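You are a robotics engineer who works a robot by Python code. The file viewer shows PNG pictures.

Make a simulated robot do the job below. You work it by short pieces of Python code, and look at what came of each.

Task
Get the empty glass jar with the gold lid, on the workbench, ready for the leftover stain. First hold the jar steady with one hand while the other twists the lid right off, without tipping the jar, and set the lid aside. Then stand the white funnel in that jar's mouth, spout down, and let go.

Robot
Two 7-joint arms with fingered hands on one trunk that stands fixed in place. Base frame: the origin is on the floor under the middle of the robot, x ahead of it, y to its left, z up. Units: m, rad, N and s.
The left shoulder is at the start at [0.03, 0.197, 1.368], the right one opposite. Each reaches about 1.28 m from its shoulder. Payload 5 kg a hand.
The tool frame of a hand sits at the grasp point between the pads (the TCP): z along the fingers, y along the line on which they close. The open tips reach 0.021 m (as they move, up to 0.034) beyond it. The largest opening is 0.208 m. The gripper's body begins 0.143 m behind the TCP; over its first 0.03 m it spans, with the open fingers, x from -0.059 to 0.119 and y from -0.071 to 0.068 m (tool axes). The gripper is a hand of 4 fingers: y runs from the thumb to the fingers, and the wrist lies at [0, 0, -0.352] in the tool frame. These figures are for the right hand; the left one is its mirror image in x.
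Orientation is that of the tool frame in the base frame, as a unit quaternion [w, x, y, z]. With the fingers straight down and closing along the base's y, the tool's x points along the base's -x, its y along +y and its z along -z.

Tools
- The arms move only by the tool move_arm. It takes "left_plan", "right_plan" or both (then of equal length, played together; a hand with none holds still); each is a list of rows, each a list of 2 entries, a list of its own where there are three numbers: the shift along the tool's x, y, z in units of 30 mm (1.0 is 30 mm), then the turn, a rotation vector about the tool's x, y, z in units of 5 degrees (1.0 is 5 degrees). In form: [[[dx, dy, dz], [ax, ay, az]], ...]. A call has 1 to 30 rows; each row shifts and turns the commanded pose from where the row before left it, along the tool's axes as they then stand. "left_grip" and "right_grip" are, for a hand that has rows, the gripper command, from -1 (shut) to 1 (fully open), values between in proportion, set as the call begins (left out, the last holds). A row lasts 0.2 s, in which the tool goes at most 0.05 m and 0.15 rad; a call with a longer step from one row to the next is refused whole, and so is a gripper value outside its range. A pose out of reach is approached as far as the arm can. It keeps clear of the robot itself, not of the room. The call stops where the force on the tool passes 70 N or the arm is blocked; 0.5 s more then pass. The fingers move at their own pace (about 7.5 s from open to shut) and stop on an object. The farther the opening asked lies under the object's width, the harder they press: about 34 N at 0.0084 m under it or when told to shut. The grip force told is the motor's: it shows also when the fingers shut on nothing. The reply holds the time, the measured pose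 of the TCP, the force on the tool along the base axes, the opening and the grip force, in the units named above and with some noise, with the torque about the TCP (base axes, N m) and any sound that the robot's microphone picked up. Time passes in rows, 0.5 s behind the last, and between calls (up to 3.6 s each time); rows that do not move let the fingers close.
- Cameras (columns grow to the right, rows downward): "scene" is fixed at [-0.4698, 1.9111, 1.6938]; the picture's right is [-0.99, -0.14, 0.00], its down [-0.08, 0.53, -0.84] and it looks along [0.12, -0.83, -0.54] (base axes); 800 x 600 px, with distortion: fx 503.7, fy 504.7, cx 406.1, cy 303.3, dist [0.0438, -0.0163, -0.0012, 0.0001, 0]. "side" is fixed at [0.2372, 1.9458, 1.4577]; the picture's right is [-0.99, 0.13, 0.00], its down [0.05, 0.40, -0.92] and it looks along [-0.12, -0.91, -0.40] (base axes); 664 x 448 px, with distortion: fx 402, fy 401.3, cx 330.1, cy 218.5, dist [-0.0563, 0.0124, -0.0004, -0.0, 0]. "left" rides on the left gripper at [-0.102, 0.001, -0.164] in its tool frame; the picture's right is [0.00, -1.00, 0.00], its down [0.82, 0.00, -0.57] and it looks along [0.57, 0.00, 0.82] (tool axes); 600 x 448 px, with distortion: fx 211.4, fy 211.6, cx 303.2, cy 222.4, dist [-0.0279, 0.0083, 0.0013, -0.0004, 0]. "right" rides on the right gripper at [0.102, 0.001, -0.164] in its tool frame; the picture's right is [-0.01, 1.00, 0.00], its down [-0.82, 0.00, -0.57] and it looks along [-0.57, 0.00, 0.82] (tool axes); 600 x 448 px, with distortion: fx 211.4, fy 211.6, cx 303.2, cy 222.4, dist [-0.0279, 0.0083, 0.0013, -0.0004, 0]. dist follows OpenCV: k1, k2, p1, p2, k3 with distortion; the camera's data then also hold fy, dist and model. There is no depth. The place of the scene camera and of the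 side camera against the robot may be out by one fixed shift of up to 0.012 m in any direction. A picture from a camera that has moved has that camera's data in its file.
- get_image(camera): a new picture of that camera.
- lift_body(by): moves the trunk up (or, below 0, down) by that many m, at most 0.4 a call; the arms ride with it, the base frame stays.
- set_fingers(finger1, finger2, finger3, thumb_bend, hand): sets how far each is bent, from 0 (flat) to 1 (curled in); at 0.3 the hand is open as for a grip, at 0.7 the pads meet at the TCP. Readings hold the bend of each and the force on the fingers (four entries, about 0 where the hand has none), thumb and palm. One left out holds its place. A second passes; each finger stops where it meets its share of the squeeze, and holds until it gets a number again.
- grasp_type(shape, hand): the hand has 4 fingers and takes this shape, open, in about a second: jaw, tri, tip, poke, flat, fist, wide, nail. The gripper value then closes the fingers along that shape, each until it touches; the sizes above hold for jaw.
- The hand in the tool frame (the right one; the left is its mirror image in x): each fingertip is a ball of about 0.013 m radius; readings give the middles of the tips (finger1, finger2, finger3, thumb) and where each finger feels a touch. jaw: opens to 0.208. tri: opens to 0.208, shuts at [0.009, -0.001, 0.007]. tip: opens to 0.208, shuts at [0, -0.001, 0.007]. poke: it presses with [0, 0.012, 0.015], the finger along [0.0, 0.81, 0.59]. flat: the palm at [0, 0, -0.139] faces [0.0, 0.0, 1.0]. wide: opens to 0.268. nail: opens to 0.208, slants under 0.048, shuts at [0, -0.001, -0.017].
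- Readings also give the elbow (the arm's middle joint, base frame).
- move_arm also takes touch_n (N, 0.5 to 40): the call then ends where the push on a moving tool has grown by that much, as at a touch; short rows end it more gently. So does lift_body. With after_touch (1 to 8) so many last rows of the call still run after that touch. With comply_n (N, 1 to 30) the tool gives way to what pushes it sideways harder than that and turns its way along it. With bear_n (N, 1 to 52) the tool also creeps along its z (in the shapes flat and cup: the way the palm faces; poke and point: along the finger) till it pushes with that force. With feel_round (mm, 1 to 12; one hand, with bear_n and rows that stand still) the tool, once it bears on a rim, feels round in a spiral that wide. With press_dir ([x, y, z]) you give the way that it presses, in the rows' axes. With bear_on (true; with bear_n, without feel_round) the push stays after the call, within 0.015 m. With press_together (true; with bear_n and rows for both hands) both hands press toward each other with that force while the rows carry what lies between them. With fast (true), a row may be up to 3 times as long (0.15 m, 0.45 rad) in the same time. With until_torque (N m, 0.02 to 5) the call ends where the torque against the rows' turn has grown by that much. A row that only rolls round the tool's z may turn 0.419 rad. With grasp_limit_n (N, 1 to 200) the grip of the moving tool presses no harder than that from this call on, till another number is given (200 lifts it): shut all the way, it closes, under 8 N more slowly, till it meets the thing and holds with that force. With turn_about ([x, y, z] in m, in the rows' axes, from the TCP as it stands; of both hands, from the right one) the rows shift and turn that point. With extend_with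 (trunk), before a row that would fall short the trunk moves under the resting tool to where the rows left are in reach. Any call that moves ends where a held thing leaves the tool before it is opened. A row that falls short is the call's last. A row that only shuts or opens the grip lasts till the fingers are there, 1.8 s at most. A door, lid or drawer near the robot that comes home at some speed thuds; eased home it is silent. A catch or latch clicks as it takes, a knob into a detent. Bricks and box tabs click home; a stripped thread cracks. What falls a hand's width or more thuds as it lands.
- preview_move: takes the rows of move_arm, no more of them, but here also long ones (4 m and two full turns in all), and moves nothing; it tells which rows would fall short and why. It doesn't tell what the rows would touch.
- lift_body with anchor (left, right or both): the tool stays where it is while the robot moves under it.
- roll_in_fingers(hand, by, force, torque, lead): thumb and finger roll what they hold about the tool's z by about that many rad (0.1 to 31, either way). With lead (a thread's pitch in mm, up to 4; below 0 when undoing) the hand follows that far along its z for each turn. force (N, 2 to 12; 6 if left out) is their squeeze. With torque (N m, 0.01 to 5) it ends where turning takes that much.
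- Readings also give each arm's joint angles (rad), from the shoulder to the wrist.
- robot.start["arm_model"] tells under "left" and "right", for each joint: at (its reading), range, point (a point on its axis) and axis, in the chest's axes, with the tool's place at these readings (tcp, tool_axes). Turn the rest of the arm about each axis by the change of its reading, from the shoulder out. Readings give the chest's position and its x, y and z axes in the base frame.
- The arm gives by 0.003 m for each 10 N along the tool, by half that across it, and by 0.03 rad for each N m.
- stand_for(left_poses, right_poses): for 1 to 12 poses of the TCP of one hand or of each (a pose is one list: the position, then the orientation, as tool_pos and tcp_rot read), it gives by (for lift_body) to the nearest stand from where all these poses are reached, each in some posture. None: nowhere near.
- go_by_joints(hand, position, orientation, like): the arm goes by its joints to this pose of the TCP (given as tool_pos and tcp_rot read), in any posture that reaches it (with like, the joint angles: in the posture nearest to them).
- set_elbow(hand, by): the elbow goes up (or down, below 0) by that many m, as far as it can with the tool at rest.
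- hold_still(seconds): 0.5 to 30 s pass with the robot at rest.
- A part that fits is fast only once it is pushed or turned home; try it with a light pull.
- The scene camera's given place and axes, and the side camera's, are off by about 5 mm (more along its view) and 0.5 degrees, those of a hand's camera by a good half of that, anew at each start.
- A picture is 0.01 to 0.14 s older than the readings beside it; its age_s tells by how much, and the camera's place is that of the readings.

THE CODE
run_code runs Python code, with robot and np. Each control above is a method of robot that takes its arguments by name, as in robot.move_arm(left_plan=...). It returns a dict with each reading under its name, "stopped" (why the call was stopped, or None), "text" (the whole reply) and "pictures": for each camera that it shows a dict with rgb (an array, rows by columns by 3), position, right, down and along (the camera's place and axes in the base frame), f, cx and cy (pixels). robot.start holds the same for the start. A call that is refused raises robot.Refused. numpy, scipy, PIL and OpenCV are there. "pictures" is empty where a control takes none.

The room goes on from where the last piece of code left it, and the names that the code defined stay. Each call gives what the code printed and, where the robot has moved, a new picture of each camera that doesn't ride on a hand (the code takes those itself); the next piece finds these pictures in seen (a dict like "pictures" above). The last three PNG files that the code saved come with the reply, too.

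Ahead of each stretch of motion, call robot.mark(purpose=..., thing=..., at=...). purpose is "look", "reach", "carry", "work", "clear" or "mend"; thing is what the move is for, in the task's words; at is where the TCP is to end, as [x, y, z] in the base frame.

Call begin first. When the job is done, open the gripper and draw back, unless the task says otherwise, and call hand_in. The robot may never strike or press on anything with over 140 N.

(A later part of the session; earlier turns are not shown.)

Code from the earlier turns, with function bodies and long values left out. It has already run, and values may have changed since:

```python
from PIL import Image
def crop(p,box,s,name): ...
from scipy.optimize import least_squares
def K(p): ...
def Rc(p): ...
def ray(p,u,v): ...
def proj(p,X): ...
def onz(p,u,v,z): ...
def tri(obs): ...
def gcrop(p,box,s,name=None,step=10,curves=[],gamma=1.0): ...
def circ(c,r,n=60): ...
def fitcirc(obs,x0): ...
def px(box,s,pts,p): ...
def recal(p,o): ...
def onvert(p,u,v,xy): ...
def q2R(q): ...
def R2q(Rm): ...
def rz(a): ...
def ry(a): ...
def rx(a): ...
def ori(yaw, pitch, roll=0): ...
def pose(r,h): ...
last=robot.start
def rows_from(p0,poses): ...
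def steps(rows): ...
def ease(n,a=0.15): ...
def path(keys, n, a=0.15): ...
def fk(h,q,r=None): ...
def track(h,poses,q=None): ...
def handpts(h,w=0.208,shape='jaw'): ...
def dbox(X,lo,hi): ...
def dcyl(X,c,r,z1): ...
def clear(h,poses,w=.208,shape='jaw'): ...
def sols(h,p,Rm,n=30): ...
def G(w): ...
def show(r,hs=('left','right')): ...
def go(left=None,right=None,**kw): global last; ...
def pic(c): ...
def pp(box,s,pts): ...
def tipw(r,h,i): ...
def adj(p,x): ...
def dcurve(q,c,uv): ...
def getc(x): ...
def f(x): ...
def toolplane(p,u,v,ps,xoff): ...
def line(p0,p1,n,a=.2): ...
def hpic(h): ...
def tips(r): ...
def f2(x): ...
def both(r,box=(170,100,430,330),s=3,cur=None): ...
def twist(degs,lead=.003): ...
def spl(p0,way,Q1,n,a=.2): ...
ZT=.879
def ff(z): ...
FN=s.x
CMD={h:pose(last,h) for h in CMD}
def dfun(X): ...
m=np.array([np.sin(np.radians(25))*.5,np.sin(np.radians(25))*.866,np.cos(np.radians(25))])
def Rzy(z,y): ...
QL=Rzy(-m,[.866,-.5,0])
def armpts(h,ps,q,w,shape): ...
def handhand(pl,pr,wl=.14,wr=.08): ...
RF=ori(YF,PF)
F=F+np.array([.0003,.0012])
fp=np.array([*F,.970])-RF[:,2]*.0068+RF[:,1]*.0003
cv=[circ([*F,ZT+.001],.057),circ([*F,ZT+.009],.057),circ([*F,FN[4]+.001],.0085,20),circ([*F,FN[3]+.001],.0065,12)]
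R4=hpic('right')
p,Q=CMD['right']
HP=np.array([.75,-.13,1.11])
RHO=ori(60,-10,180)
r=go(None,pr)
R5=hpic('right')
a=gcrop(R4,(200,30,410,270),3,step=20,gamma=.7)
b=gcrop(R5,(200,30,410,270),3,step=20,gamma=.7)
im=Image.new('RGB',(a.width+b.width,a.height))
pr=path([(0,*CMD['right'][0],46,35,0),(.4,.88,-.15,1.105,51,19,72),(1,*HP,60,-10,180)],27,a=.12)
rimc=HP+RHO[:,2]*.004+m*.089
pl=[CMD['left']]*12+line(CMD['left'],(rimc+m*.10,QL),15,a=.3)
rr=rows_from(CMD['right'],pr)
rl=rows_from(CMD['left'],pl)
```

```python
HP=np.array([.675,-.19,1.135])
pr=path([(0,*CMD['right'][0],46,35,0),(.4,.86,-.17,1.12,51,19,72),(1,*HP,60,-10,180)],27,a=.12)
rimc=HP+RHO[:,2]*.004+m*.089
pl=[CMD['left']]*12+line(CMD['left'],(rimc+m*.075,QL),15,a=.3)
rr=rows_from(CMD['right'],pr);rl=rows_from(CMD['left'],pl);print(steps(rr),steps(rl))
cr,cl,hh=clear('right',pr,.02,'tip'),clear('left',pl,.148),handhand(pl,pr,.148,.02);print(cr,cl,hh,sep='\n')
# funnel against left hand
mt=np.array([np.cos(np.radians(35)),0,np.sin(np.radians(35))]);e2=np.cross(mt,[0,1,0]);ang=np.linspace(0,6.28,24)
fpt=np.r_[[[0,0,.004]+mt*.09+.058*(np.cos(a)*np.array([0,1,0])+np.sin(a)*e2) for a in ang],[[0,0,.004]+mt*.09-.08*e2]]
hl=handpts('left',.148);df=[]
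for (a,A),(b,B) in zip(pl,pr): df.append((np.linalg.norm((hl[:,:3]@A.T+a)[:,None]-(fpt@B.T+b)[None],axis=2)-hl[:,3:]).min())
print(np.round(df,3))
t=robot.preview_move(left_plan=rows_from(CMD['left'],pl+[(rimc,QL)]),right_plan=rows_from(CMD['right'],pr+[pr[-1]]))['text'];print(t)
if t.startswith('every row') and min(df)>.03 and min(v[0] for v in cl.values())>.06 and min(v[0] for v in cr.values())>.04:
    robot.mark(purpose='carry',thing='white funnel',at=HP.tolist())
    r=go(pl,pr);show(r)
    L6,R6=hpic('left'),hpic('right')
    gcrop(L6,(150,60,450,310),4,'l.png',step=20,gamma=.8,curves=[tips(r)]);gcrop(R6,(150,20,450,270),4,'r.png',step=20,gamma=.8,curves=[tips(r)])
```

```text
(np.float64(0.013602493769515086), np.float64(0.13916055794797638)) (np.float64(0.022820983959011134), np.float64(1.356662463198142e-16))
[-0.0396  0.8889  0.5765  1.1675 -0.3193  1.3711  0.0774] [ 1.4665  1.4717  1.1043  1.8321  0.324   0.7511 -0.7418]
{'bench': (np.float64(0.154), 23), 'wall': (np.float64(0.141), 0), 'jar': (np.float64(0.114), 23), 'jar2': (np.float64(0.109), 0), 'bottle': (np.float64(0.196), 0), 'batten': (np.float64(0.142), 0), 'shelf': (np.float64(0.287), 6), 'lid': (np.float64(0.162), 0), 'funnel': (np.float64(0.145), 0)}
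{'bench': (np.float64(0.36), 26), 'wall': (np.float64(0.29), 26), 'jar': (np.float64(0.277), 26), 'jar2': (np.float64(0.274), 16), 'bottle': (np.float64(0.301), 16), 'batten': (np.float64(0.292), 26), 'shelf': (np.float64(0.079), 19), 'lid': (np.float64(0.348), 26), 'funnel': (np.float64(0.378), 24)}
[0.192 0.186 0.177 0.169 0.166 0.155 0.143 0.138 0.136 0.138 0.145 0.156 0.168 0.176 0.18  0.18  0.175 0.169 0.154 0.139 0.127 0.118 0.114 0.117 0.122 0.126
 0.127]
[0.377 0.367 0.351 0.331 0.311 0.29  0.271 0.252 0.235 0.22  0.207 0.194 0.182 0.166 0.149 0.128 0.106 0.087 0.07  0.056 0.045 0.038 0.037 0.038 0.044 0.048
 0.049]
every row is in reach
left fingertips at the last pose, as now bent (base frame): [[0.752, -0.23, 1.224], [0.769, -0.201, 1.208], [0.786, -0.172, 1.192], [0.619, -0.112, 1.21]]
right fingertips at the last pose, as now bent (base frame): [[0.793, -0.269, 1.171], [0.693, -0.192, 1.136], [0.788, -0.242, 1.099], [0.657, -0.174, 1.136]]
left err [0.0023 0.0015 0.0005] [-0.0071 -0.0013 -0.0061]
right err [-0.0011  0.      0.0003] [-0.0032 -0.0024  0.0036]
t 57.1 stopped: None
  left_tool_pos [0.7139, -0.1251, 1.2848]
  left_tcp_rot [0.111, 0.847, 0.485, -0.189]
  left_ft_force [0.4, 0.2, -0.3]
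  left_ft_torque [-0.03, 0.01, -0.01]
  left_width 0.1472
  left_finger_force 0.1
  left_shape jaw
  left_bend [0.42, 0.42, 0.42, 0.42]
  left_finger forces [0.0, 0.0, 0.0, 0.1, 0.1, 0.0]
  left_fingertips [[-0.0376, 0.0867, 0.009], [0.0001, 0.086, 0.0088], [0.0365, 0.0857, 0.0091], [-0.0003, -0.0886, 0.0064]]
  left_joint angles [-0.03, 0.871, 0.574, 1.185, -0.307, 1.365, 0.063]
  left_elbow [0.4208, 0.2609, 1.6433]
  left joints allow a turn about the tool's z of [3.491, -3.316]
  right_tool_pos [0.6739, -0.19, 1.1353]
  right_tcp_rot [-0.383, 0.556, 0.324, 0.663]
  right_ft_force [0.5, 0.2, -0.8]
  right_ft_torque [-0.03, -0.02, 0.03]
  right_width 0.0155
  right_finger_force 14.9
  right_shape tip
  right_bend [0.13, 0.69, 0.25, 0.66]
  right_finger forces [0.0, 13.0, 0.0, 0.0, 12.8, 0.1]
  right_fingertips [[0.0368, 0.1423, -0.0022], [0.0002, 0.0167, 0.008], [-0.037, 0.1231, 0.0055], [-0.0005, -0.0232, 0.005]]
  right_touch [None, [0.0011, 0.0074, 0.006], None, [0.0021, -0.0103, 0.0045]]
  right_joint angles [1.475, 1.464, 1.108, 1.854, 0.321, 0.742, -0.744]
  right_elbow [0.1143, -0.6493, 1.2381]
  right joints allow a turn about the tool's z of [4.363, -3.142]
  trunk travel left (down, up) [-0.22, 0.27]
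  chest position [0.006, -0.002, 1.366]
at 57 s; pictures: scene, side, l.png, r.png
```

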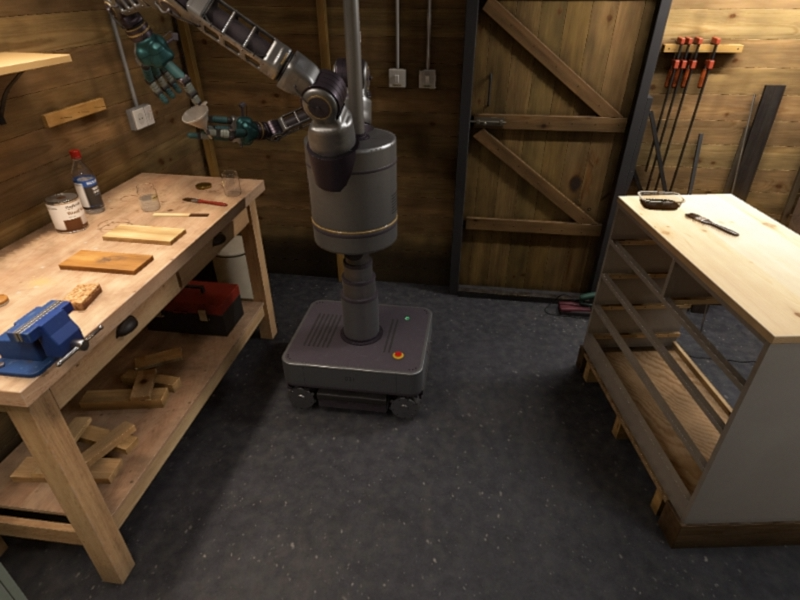

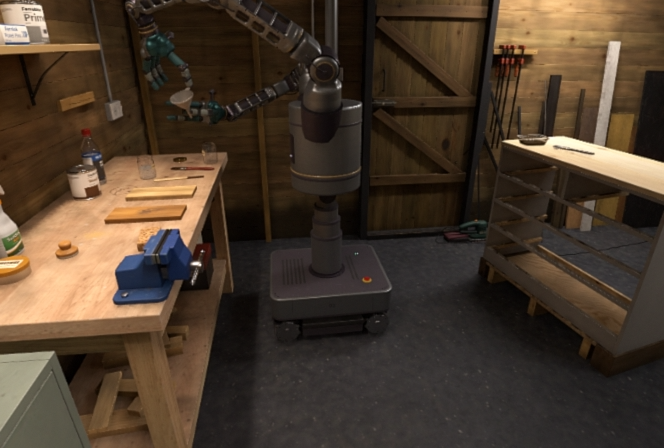

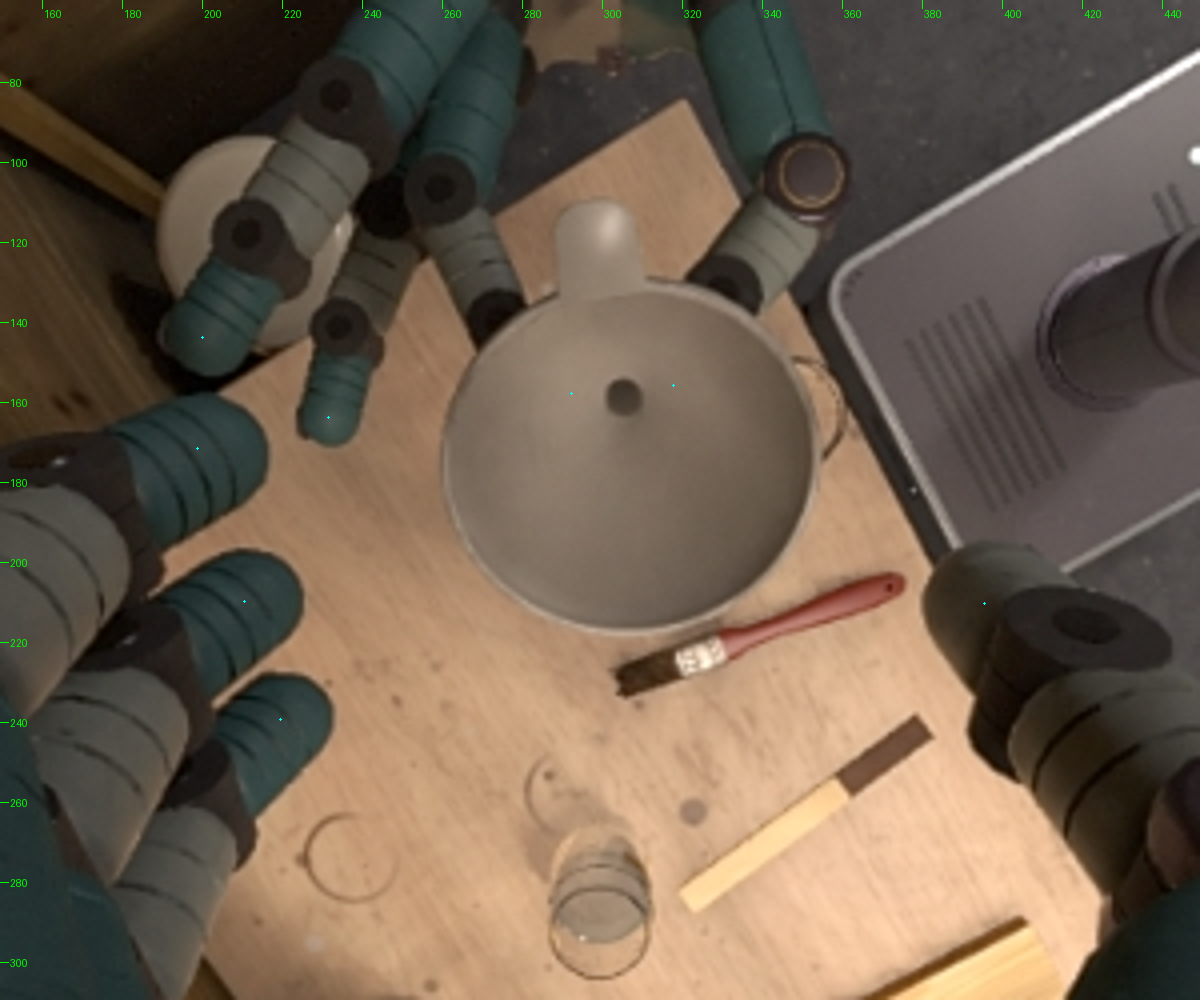

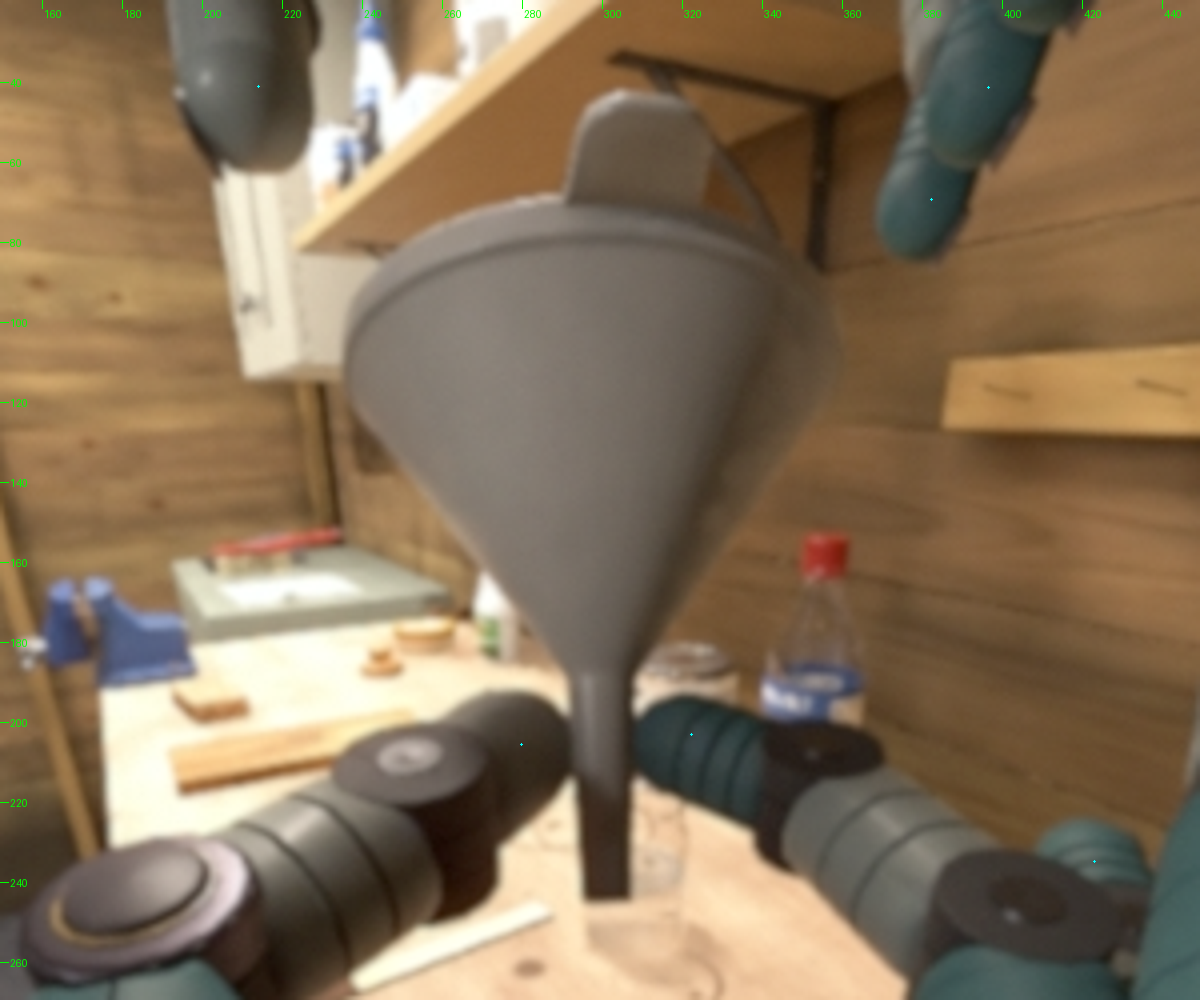

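```python
def circ3(c,n,r_,k=200):
    n=n/np.linalg.norm(n);a=np.cross(n,[1,0,0]);a/=np.linalg.norm(a);b=np.cross(n,a);t=np.linspace(0,2*np.pi,k,endpoint=False)[:,None];return c+r_*(np.cos(t)*a+np.sin(t)*b)
rimL=pp((150,60),4,[(441,460),(470,358),(530,304),(700,287),(780,345),(820,455),(785,555),(720,610),(630,635),(530,610),(465,545)])
rimR=pp((150,20),4,[(352,310),(400,252),(480,212),(555,196),(720,213),(790,255)])
thL=pp((150,60),4,[(624,397)])[0];thR=pp((150,20),4,[(602,670)])[0];tipR=pp((150,20),4,[(607,898)])[0]
def ff(z):
    c=z[:3];n=np.array([z[3],z[4],1]);n/=np.linalg.norm(n)
    return np.r_[dcurve(L6,circ3(c,n,z[5]),rimL),dcurve(R6,circ3(c,n,z[5]),rimR),proj(L6,c-n*z[6])[0]-thL,proj(R6,c-n*z[6])[0]-thR,proj(R6,c-n*z[7])[0]-tipR]
s=least_squares(ff,[*rimc,m[0]/m[2],m[1]/m[2],.057,.073,.126],x_scale=.001);z=s.x;print(z,s.fun.round(1))
fc=z[:3];fm=np.array([z[3],z[4],1]);fm/=np.linalg.norm(fm);print(fc,rimc,fm,m);FR,FH,FL=z[5:8]
def fcur(c,n): return [circ3(c,n,FR,60),circ3(c-n*.008,n,FR,60),circ3(c-n*FH,n,.0085,16),circ3(c-n*FL,n,.0065,12)]
```

```text
[ 0.6912 -0.1511  1.2132  0.2465  0.4389  0.0576  0.069   0.1216] [-0.4  0.4  0.3  0.5 -0.2 -0.1 -0.2 -0.   0.6  0.6 -0.1  0.4  0.2 -0.4 -0.8 -0.4  1.9  0.4  0.3  0.3  0.1 -0.5  0. ]
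[ 0.6912 -0.1511  1.2132] [ 0.6958 -0.154   1.2164] [0.2202 0.392  0.8932] [0.2113 0.366  0.9063]
at 57 s; pictures: none, as the robot has not moved
```

```python
CMD['left']=pose(last,'left')
QG=Rzy(-fm,QL[:,1]);lg=fc+QG[:,1]*.001+fm*.001
robot.mark(purpose='reach',thing='white funnel',at=lg.tolist())
r=go(line(CMD['left'],(lg,QG),9,a=.3),None,left_grip=G(.136));show(r)
both(r,box=(170,20,430,300),cur=fcur(fc,fm));print((tips(r)[:4]-fc)@QG)
```

```text
left err [ 0.0002 -0.0001  0.0002] [0.0041 0.0007 0.0015]
t 59.1 stopped: None
  left_tool_pos [0.6925, -0.1513, 1.2143]
  left_tcp_rot [0.116, 0.842, 0.488, -0.198]
  left_ft_force [0.4, 0.4, 0.2]
  left_ft_torque [0.01, 0.01, 0.02]
  left_width 0.1346
  left_finger_force 0.0
  left_shape jaw
  left_bend [0.44, 0.44, 0.44, 0.44]
  left_finger forces [0.1, 0.0, 0.0, 0.0, 0.1, 0.1]
  left_fingertips [[-0.0368, 0.0795, 0.0094], [0.0, 0.0807, 0.009], [0.0369, 0.0803, 0.0097], [0.0, -0.0831, 0.0064]]
  left_joint angles [-0.014, 0.904, 0.555, 1.318, -0.305, 1.204, 0.077]
  left_elbow [0.4274, 0.2636, 1.6311]
  left joints allow a turn about the tool's z of [3.491, -3.665]
  right_tool_pos [0.6738, -0.1902, 1.1355]
  right_tcp_rot [-0.383, 0.556, 0.323, 0.663]
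  right_ft_force [0.4, 0.0, -0.1]
  right_ft_torque [0.01, 0.01, 0.05]
  right_width 0.0155
  right_finger_force 15.4
  right_shape tip
  right_bend [0.13, 0.69, 0.25, 0.66]
  right_finger forces [0.0, 13.0, 0.1, 0.0, 12.8, 0.0]
  right_fingertips [[0.0368, 0.1423, -0.0022], [0.0002, 0.0167, 0.008], [-0.037, 0.1231, 0.0055], [-0.0005, -0.0232, 0.005]]
  right_touch [None, [0.0011, 0.0069, 0.0062], None, [0.0022, -0.0103, 0.0048]]
  right_joint angles [1.475, 1.464, 1.108, 1.854, 0.321, 0.742, -0.744]
  right_elbow [0.1143, -0.6493, 1.2381]
  trunk travel left (down, up) [-0.22, 0.27]
  chest position [0.0058, -0.0021, 1.366]
[[-0.0367  0.0808  0.0084]
 [ 0.0001  0.082   0.0079]
 [ 0.037   0.0815  0.0085]
 [-0.0003 -0.0818  0.005 ]]
at 59 s; pictures: scene, side, b.png
```

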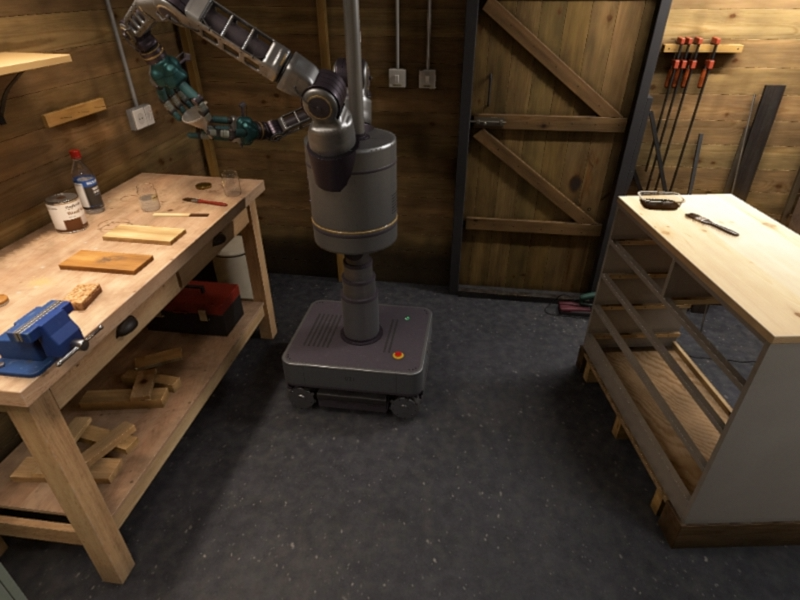

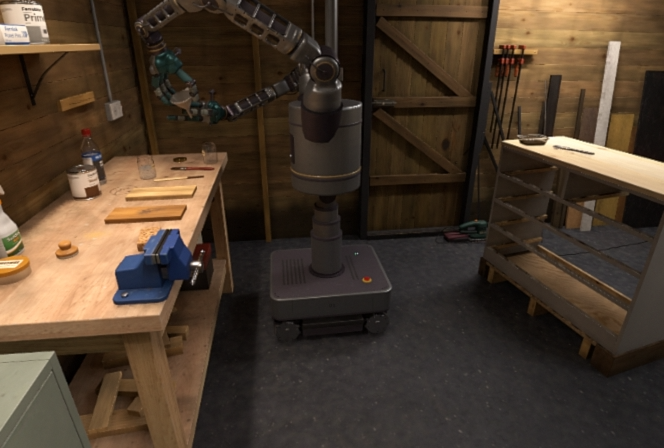

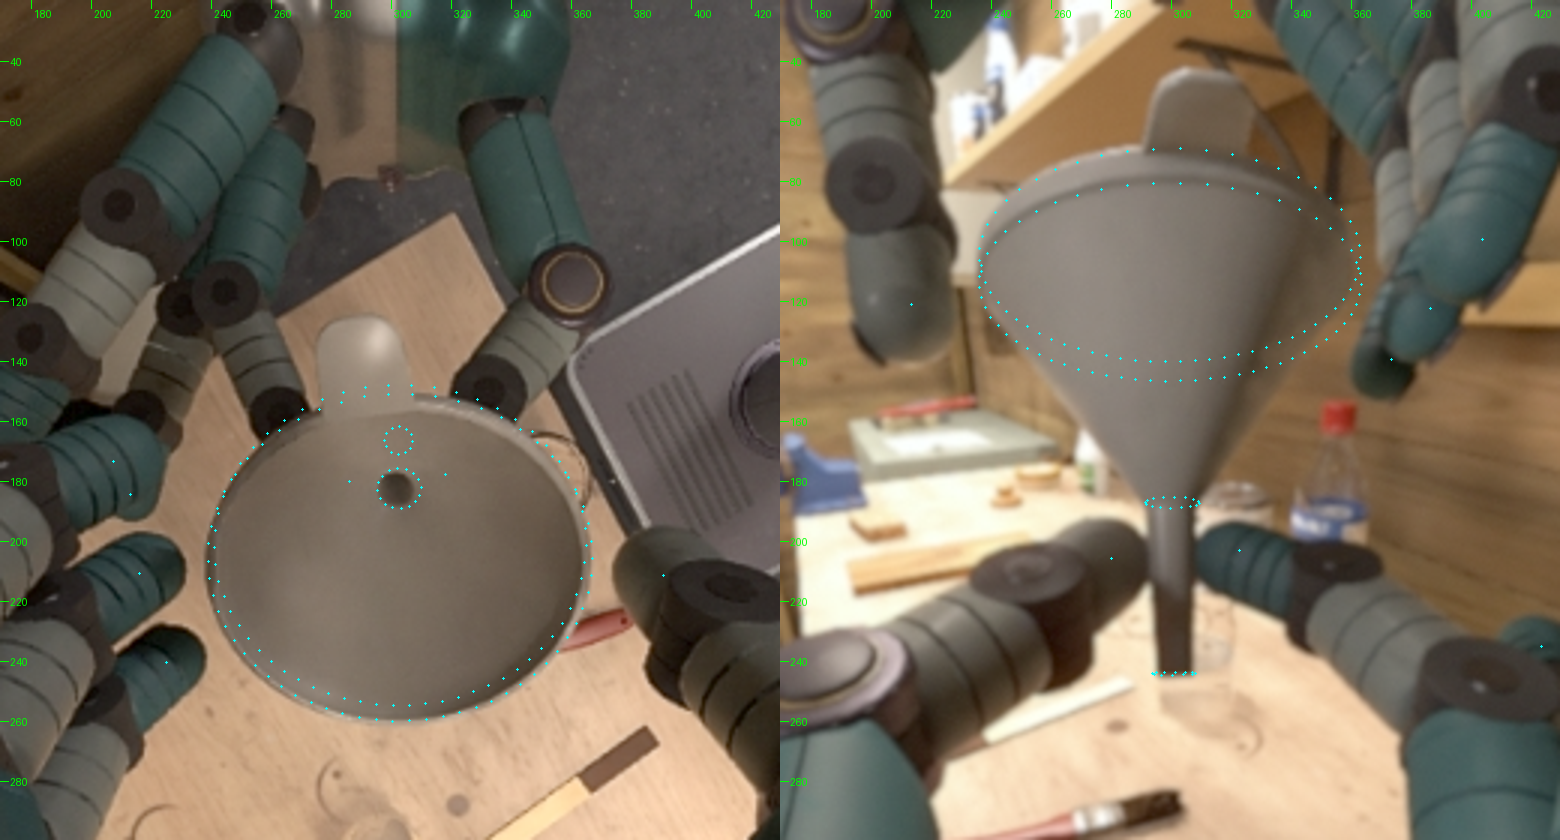

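```python
lt=(CMD['left'][0]+fm*.002,QG)
r=go([lt]*4,None,left_grip=-1,grasp_limit_n=10);show(r)
both(r,box=(170,20,430,300),cur=fcur(fc,fm));print((tips(r)[:4]-fc)@QG)
```

```text
left err [ 0.0004 -0.0012 -0.0013] [0.0041 0.0007 0.0015]
t 60.4 stopped: None
  left_tool_pos [0.6931, -0.1516, 1.2145]
  left_tcp_rot [0.116, 0.842, 0.488, -0.198]
  left_ft_force [-0.6, 0.6, -0.3]
  left_mean force [-0.02, -0.18, 0.37]
  left_ft_torque [-0.02, 0.0, -0.01]
  left_width 0.1112
  left_finger_force 0.0
  left_shape jaw
  left_bend [0.49, 0.5, 0.5, 0.48]
  left_finger forces [0.0, 0.4, 0.0, 0.0, 0.1, 0.0]
  left_fingertips [[-0.0365, 0.066, 0.0088], [0.0003, 0.0651, 0.0086], [0.0367, 0.0651, 0.0092], [0.0, -0.0727, 0.0058]]
  left_touch [None, [0.0014, 0.0539, 0.0024], None, None]
  left_joint angles [-0.014, 0.904, 0.555, 1.314, -0.304, 1.208, 0.075]
  left_elbow [0.4274, 0.2636, 1.6311]
  left joints allow a turn about the tool's z of [3.491, -3.665]
  right_tool_pos [0.6738, -0.1901, 1.1354]
  right_tcp_rot [-0.383, 0.556, 0.323, 0.663]
  right_ft_force [-0.7, -0.3, -0.9]
  right_mean force [0.04, -0.01, -0.26]
  right_ft_torque [0.0, -0.04, 0.0]
  right_width 0.0155
  right_finger_force 15.6
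  right_shape tip
  right_bend [0.13, 0.69, 0.25, 0.66]
  right_finger forces [0.1, 12.9, 0.0, 0.1, 12.9, 0.1]
  right_fingertips [[0.0368, 0.1423, -0.0022], [0.0002, 0.0167, 0.008], [-0.037, 0.1231, 0.0055], [-0.0005, -0.0232, 0.005]]
  right_touch [None, [0.0012, 0.0067, 0.0057], None, [0.002, -0.0102, 0.0039]]
  right_joint angles [1.475, 1.464, 1.108, 1.854, 0.321, 0.742, -0.744]
  right_elbow [0.1143, -0.6493, 1.2381]
  trunk travel left (down, up) [-0.22, 0.27]
  chest position [0.0059, -0.0021, 1.366]
[[-0.0365  0.068   0.0076]
 [ 0.0003  0.067   0.0073]
 [ 0.0367  0.0669  0.0078]
 [-0.0003 -0.0708  0.0043]]
at 60 s; pictures: scene, side, b.png
```

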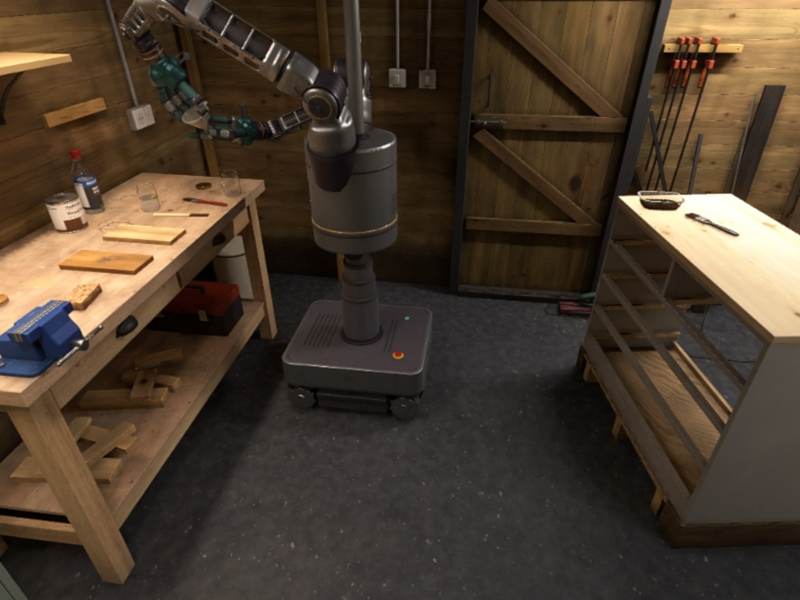

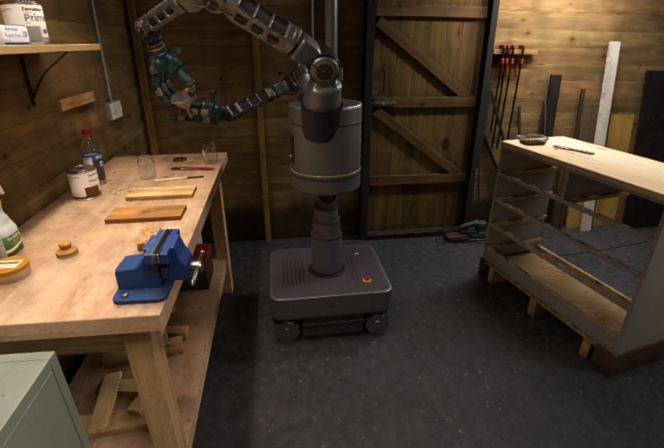

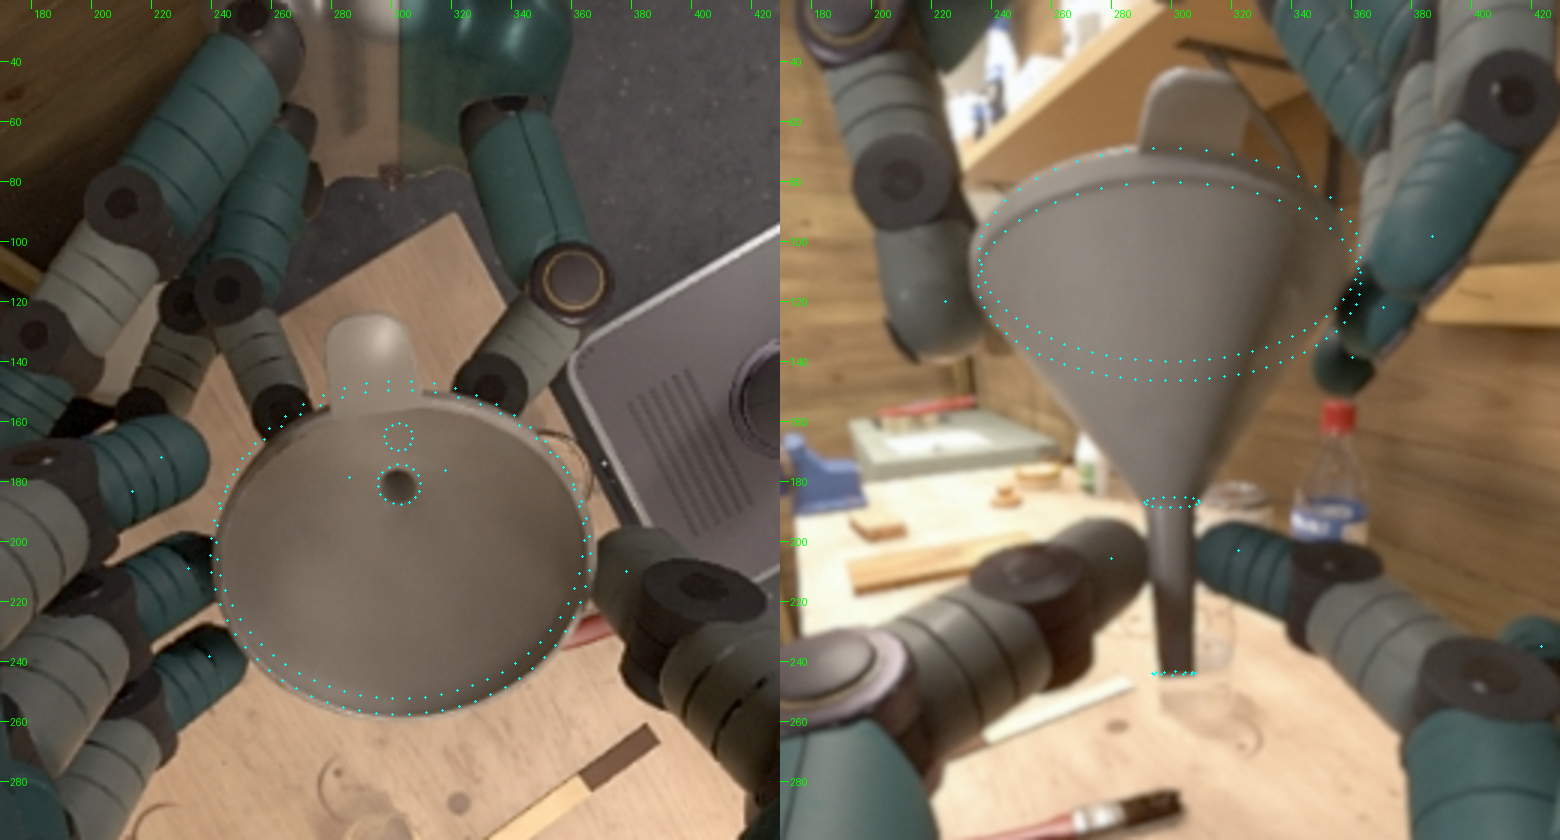

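```python
r=robot.hold_still(seconds=0.8);last=r;show(r)
both(r,box=(170,20,430,300),cur=fcur(fc,fm));print((tips(r)[:4]-fc)@QG)
```

```text
t 61.2 stopped: None
  left_tool_pos [0.6931, -0.1517, 1.2145]
  left_tcp_rot [0.116, 0.842, 0.488, -0.198]
  left_ft_force [0.3, 0.6, 0.7]
  left_mean force [0.06, 0.17, 0.06]
  left_ft_torque [-0.01, -0.04, -0.01]
  left_width 0.1029
  left_finger_force 0.1
  left_shape jaw
  left_bend [0.54, 0.5, 0.54, 0.48]
  left_finger forces [0.0, 0.0, 0.6, 0.1, 0.2, 0.0]
  left_fingertips [[-0.0364, 0.055, 0.0086], [-0.0003, 0.066, 0.0071], [0.0365, 0.0538, 0.0089], [0.0, -0.0727, 0.0058]]
  left_touch [None, None, [0.0328, 0.0444, 0.0024], None]
  left_joint angles [-0.016, 0.904, 0.555, 1.312, -0.304, 1.21, 0.075]
  left_elbow [0.4308, 0.2625, 1.6278]
  right_tool_pos [0.6738, -0.1901, 1.1354]
  right_tcp_rot [-0.383, 0.556, 0.324, 0.663]
  right_ft_force [-0.1, -1.0, 0.0]
  right_mean force [-0.25, -0.02, 0.08]
  right_ft_torque [0.02, -0.06, 0.04]
  right_width 0.0152
  right_finger_force 15.0
  right_shape tip
  right_bend [0.13, 0.69, 0.25, 0.66]
  right_finger forces [0.0, 12.7, 0.0, 0.1, 12.6, 0.0]
  right_fingertips [[0.0368, 0.1423, -0.0022], [0.0002, 0.0167, 0.008], [-0.037, 0.1231, 0.0055], [-0.0005, -0.0232, 0.005]]
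  right_touch [None, [0.0014, 0.007, 0.0057], None, [0.0017, -0.01, 0.0036]]
  right_joint angles [1.475, 1.464, 1.108, 1.854, 0.321, 0.742, -0.744]
  right_elbow [0.1143, -0.6493, 1.2381]
  trunk travel left (down, up) [-0.22, 0.27]
  chest position [0.0059, -0.0021, 1.366]
[[-0.0365  0.0571  0.0074]
 [-0.0004  0.068   0.0058]
 [ 0.0364  0.0557  0.0075]
 [-0.0004 -0.0707  0.0043]]
at 61 s; pictures: scene, side, b.png
```

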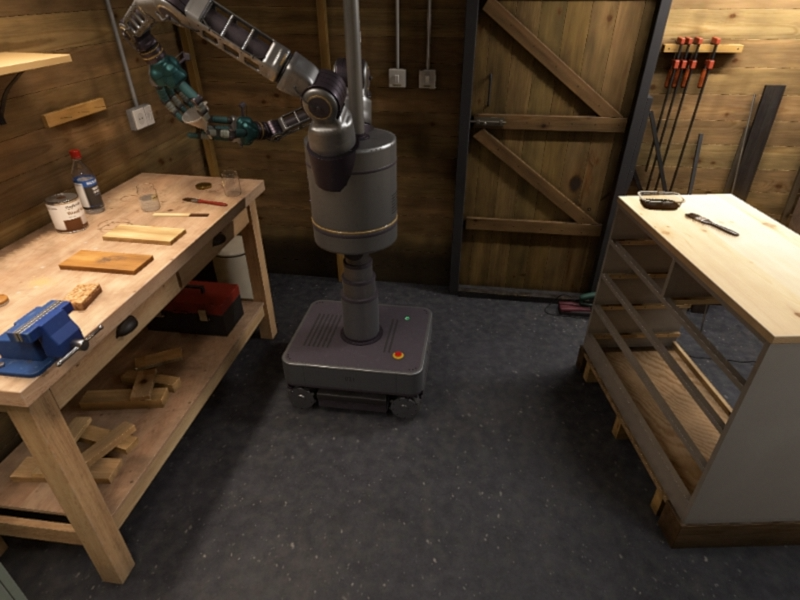

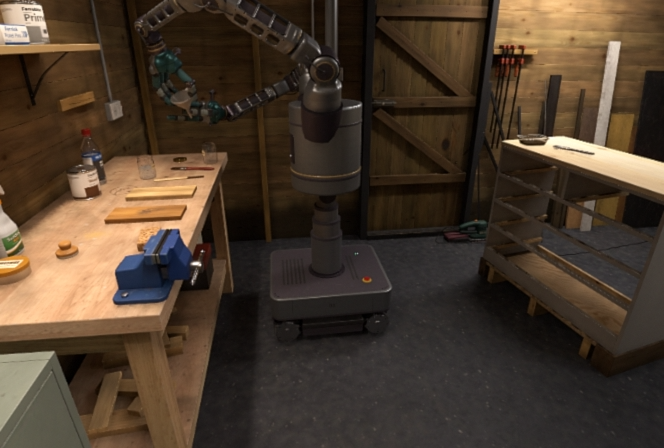

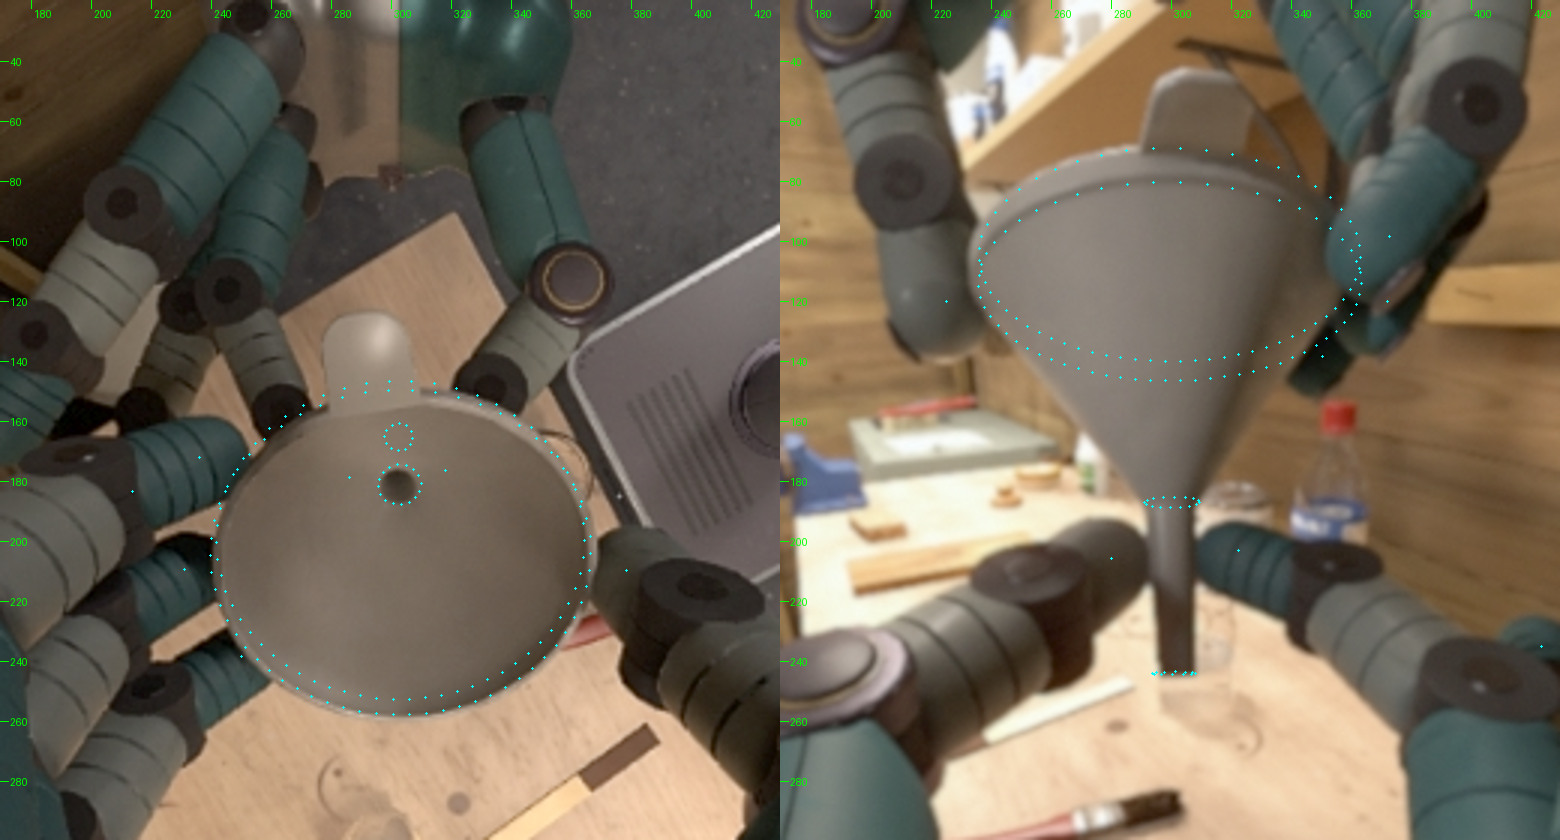

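```python
lt=(CMD['left'][0]+fm*.0015,QG)
r=go([lt]*5,None);show(r)
both(r,box=(170,20,430,300),cur=fcur(fc,fm));print((tips(r)[:4]-fc)@QG)
```

```text
left err [-0.0015 -0.0009 -0.0025] [0.0041 0.0007 0.0015]
t 62.3 stopped: None
  left_tool_pos [0.6915, -0.1507, 1.2147]
  left_tcp_rot [0.116, 0.842, 0.488, -0.198]
  left_ft_force [-0.2, 0.0, -1.7]
  left_mean force [-0.05, -0.75, -1.38]
  left_ft_torque [0.02, 0.04, 0.0]
  left_width 0.094
  left_finger_force 10.1
  left_shape jaw
  left_bend [0.56, 0.52, 0.56, 0.49]
  left_finger forces [2.7, 1.5, 3.7, 0.1, 8.5, 0.0]
  left_fingertips [[-0.0373, 0.0493, 0.0082], [-0.0002, 0.061, 0.0092], [0.0368, 0.0502, 0.0077], [0.0002, -0.0702, 0.0044]]
  left_touch [[-0.0321, 0.0421, 0.0014], [0.0003, 0.0514, 0.0027], [0.0327, 0.0416, 0.0031], [-0.0013, -0.057, 0.0059]]
  left_joint angles [-0.016, 0.902, 0.555, 1.316, -0.304, 1.208, 0.075]
  left_elbow [0.4256, 0.2623, 1.629]
  left joints allow a turn about the tool's z of [3.491, -3.491]
  right_tool_pos [0.6753, -0.1895, 1.136]
  right_tcp_rot [-0.383, 0.555, 0.324, 0.663]
  right_ft_force [0.2, 0.1, 2.2]
  right_mean force [0.08, 0.65, 1.31]
  right_ft_torque [-0.02, -0.03, 0.0]
  right_width 0.015
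  right_finger_force 14.8
  right_shape tip
  right_bend [0.13, 0.69, 0.25, 0.67]
  right_finger forces [0.0, 11.8, 0.1, 0.0, 11.7, 0.0]
  right_fingertips [[0.0368, 0.1423, -0.0022], [0.0002, 0.0167, 0.008], [-0.037, 0.1231, 0.0055], [-0.0004, -0.0218, 0.0047]]
  right_touch [None, [0.0003, 0.0065, 0.0058], None, [0.0025, -0.01, 0.0042]]
  right_joint angles [1.475, 1.466, 1.11, 1.854, 0.321, 0.742, -0.744]
  right_elbow [0.1143, -0.6493, 1.2381]
  trunk travel left (down, up) [-0.22, 0.27]
  chest position [0.0059, -0.0021, 1.366]
[[-0.0374  0.0495  0.0068]
 [-0.0003  0.0611  0.0077]
 [ 0.0367  0.0502  0.0061]
 [-0.0002 -0.0701  0.0027]]
at 62 s; pictures: scene, side, b.png
```

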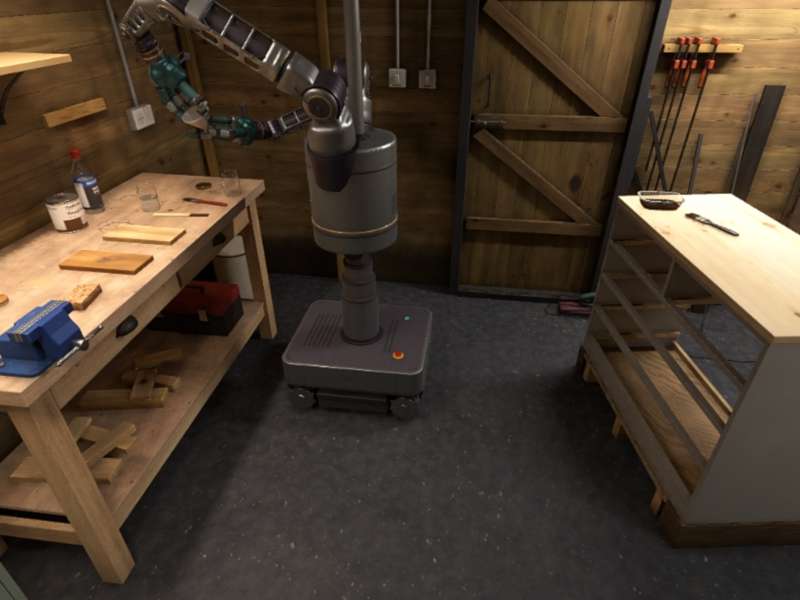

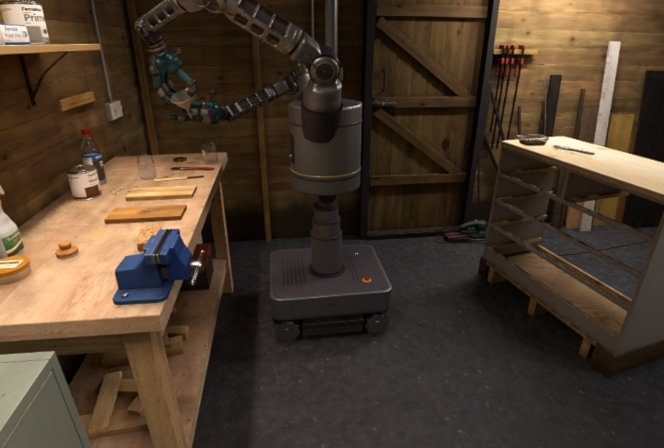

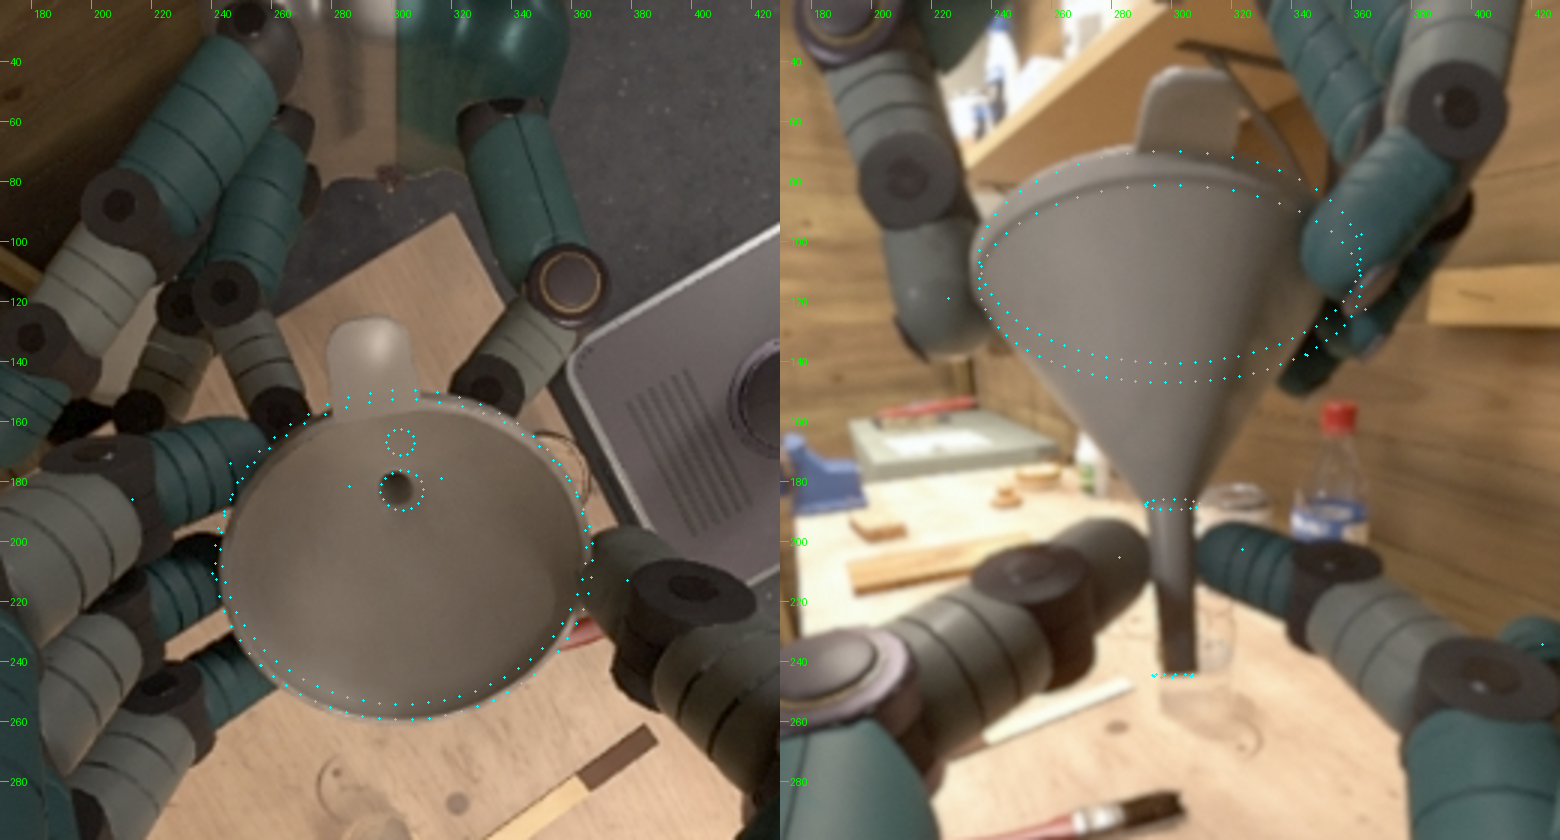

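```python
robot.mark(purpose='clear',thing='white funnel',at=CMD['right'][0].tolist())
r=go(None,[CMD['right']]*5,right_grip=G(.036));show(r)
both(r,box=(170,20,430,300),cur=fcur(fc,fm));print((tips(r)[:4]-fc)@QG)
```

```text
right err [-0.0013  0.      0.0004] [-0.0032 -0.0024  0.0036]
t 64.5 stopped: None
  left_tool_pos [0.6908, -0.1522, 1.2152]
  left_tcp_rot [0.114, 0.843, 0.487, -0.199]
  left_ft_force [-2.3, 1.1, 0.0]
  left_mean force [-0.72, 0.12, -0.4]
  left_ft_torque [0.04, 0.08, -0.05]
  left_width 0.0879
  left_finger_force 9.9
  left_shape jaw
  left_bend [0.58, 0.53, 0.57, 0.5]
  left_finger forces [2.1, 2.0, 4.4, 0.0, 9.5, 0.1]
  left_fingertips [[-0.0371, 0.0441, 0.0081], [0.0003, 0.0567, 0.0074], [0.037, 0.0474, 0.0079], [0.0002, -0.0671, 0.0058]]
  left_touch [[-0.0318, 0.0357, 0.0024], [0.0002, 0.047, 0.0031], [0.0317, 0.0382, 0.0038], [-0.001, -0.0537, 0.0019]]
  left_joint angles [-0.016, 0.902, 0.555, 1.312, -0.304, 1.213, 0.075]
  left_elbow [0.4256, 0.2623, 1.629]
  right_tool_pos [0.6737, -0.19, 1.1354]
  right_tcp_rot [-0.383, 0.556, 0.324, 0.663]
  right_ft_force [1.3, -0.2, 0.2]
  right_mean force [0.65, -0.07, 0.57]
  right_ft_torque [0.02, 0.0, -0.03]
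  right_width 0.0358
  right_finger_force 0.2
  right_shape tip
  right_bend [0.0, 0.63, 0.0, 0.63]
  right_finger forces [0.0, 1.6, 0.1, 0.0, 0.1, 0.1]
  right_fingertips [[0.0368, 0.1641, -0.0195], [-0.0002, 0.0318, 0.0095], [-0.0372, 0.164, -0.0185], [0.0003, -0.0333, 0.0064]]
  right_touch [None, [-0.0006, 0.0201, 0.0084], None, None]
  right_joint angles [1.475, 1.466, 1.108, 1.854, 0.321, 0.742, -0.744]
  right_elbow [0.1126, -0.6511, 1.2373]
  right joints allow a turn about the tool's z of [4.363, -3.142]
  trunk travel left (down, up) [-0.22, 0.27]
  chest position [0.0059, -0.0021, 1.366]
[[-0.039   0.0443  0.0072]
 [-0.0016  0.0569  0.0065]
 [ 0.0351  0.0476  0.0068]
 [-0.0018 -0.0669  0.0041]]
at 65 s; pictures: scene, side, b.png
```

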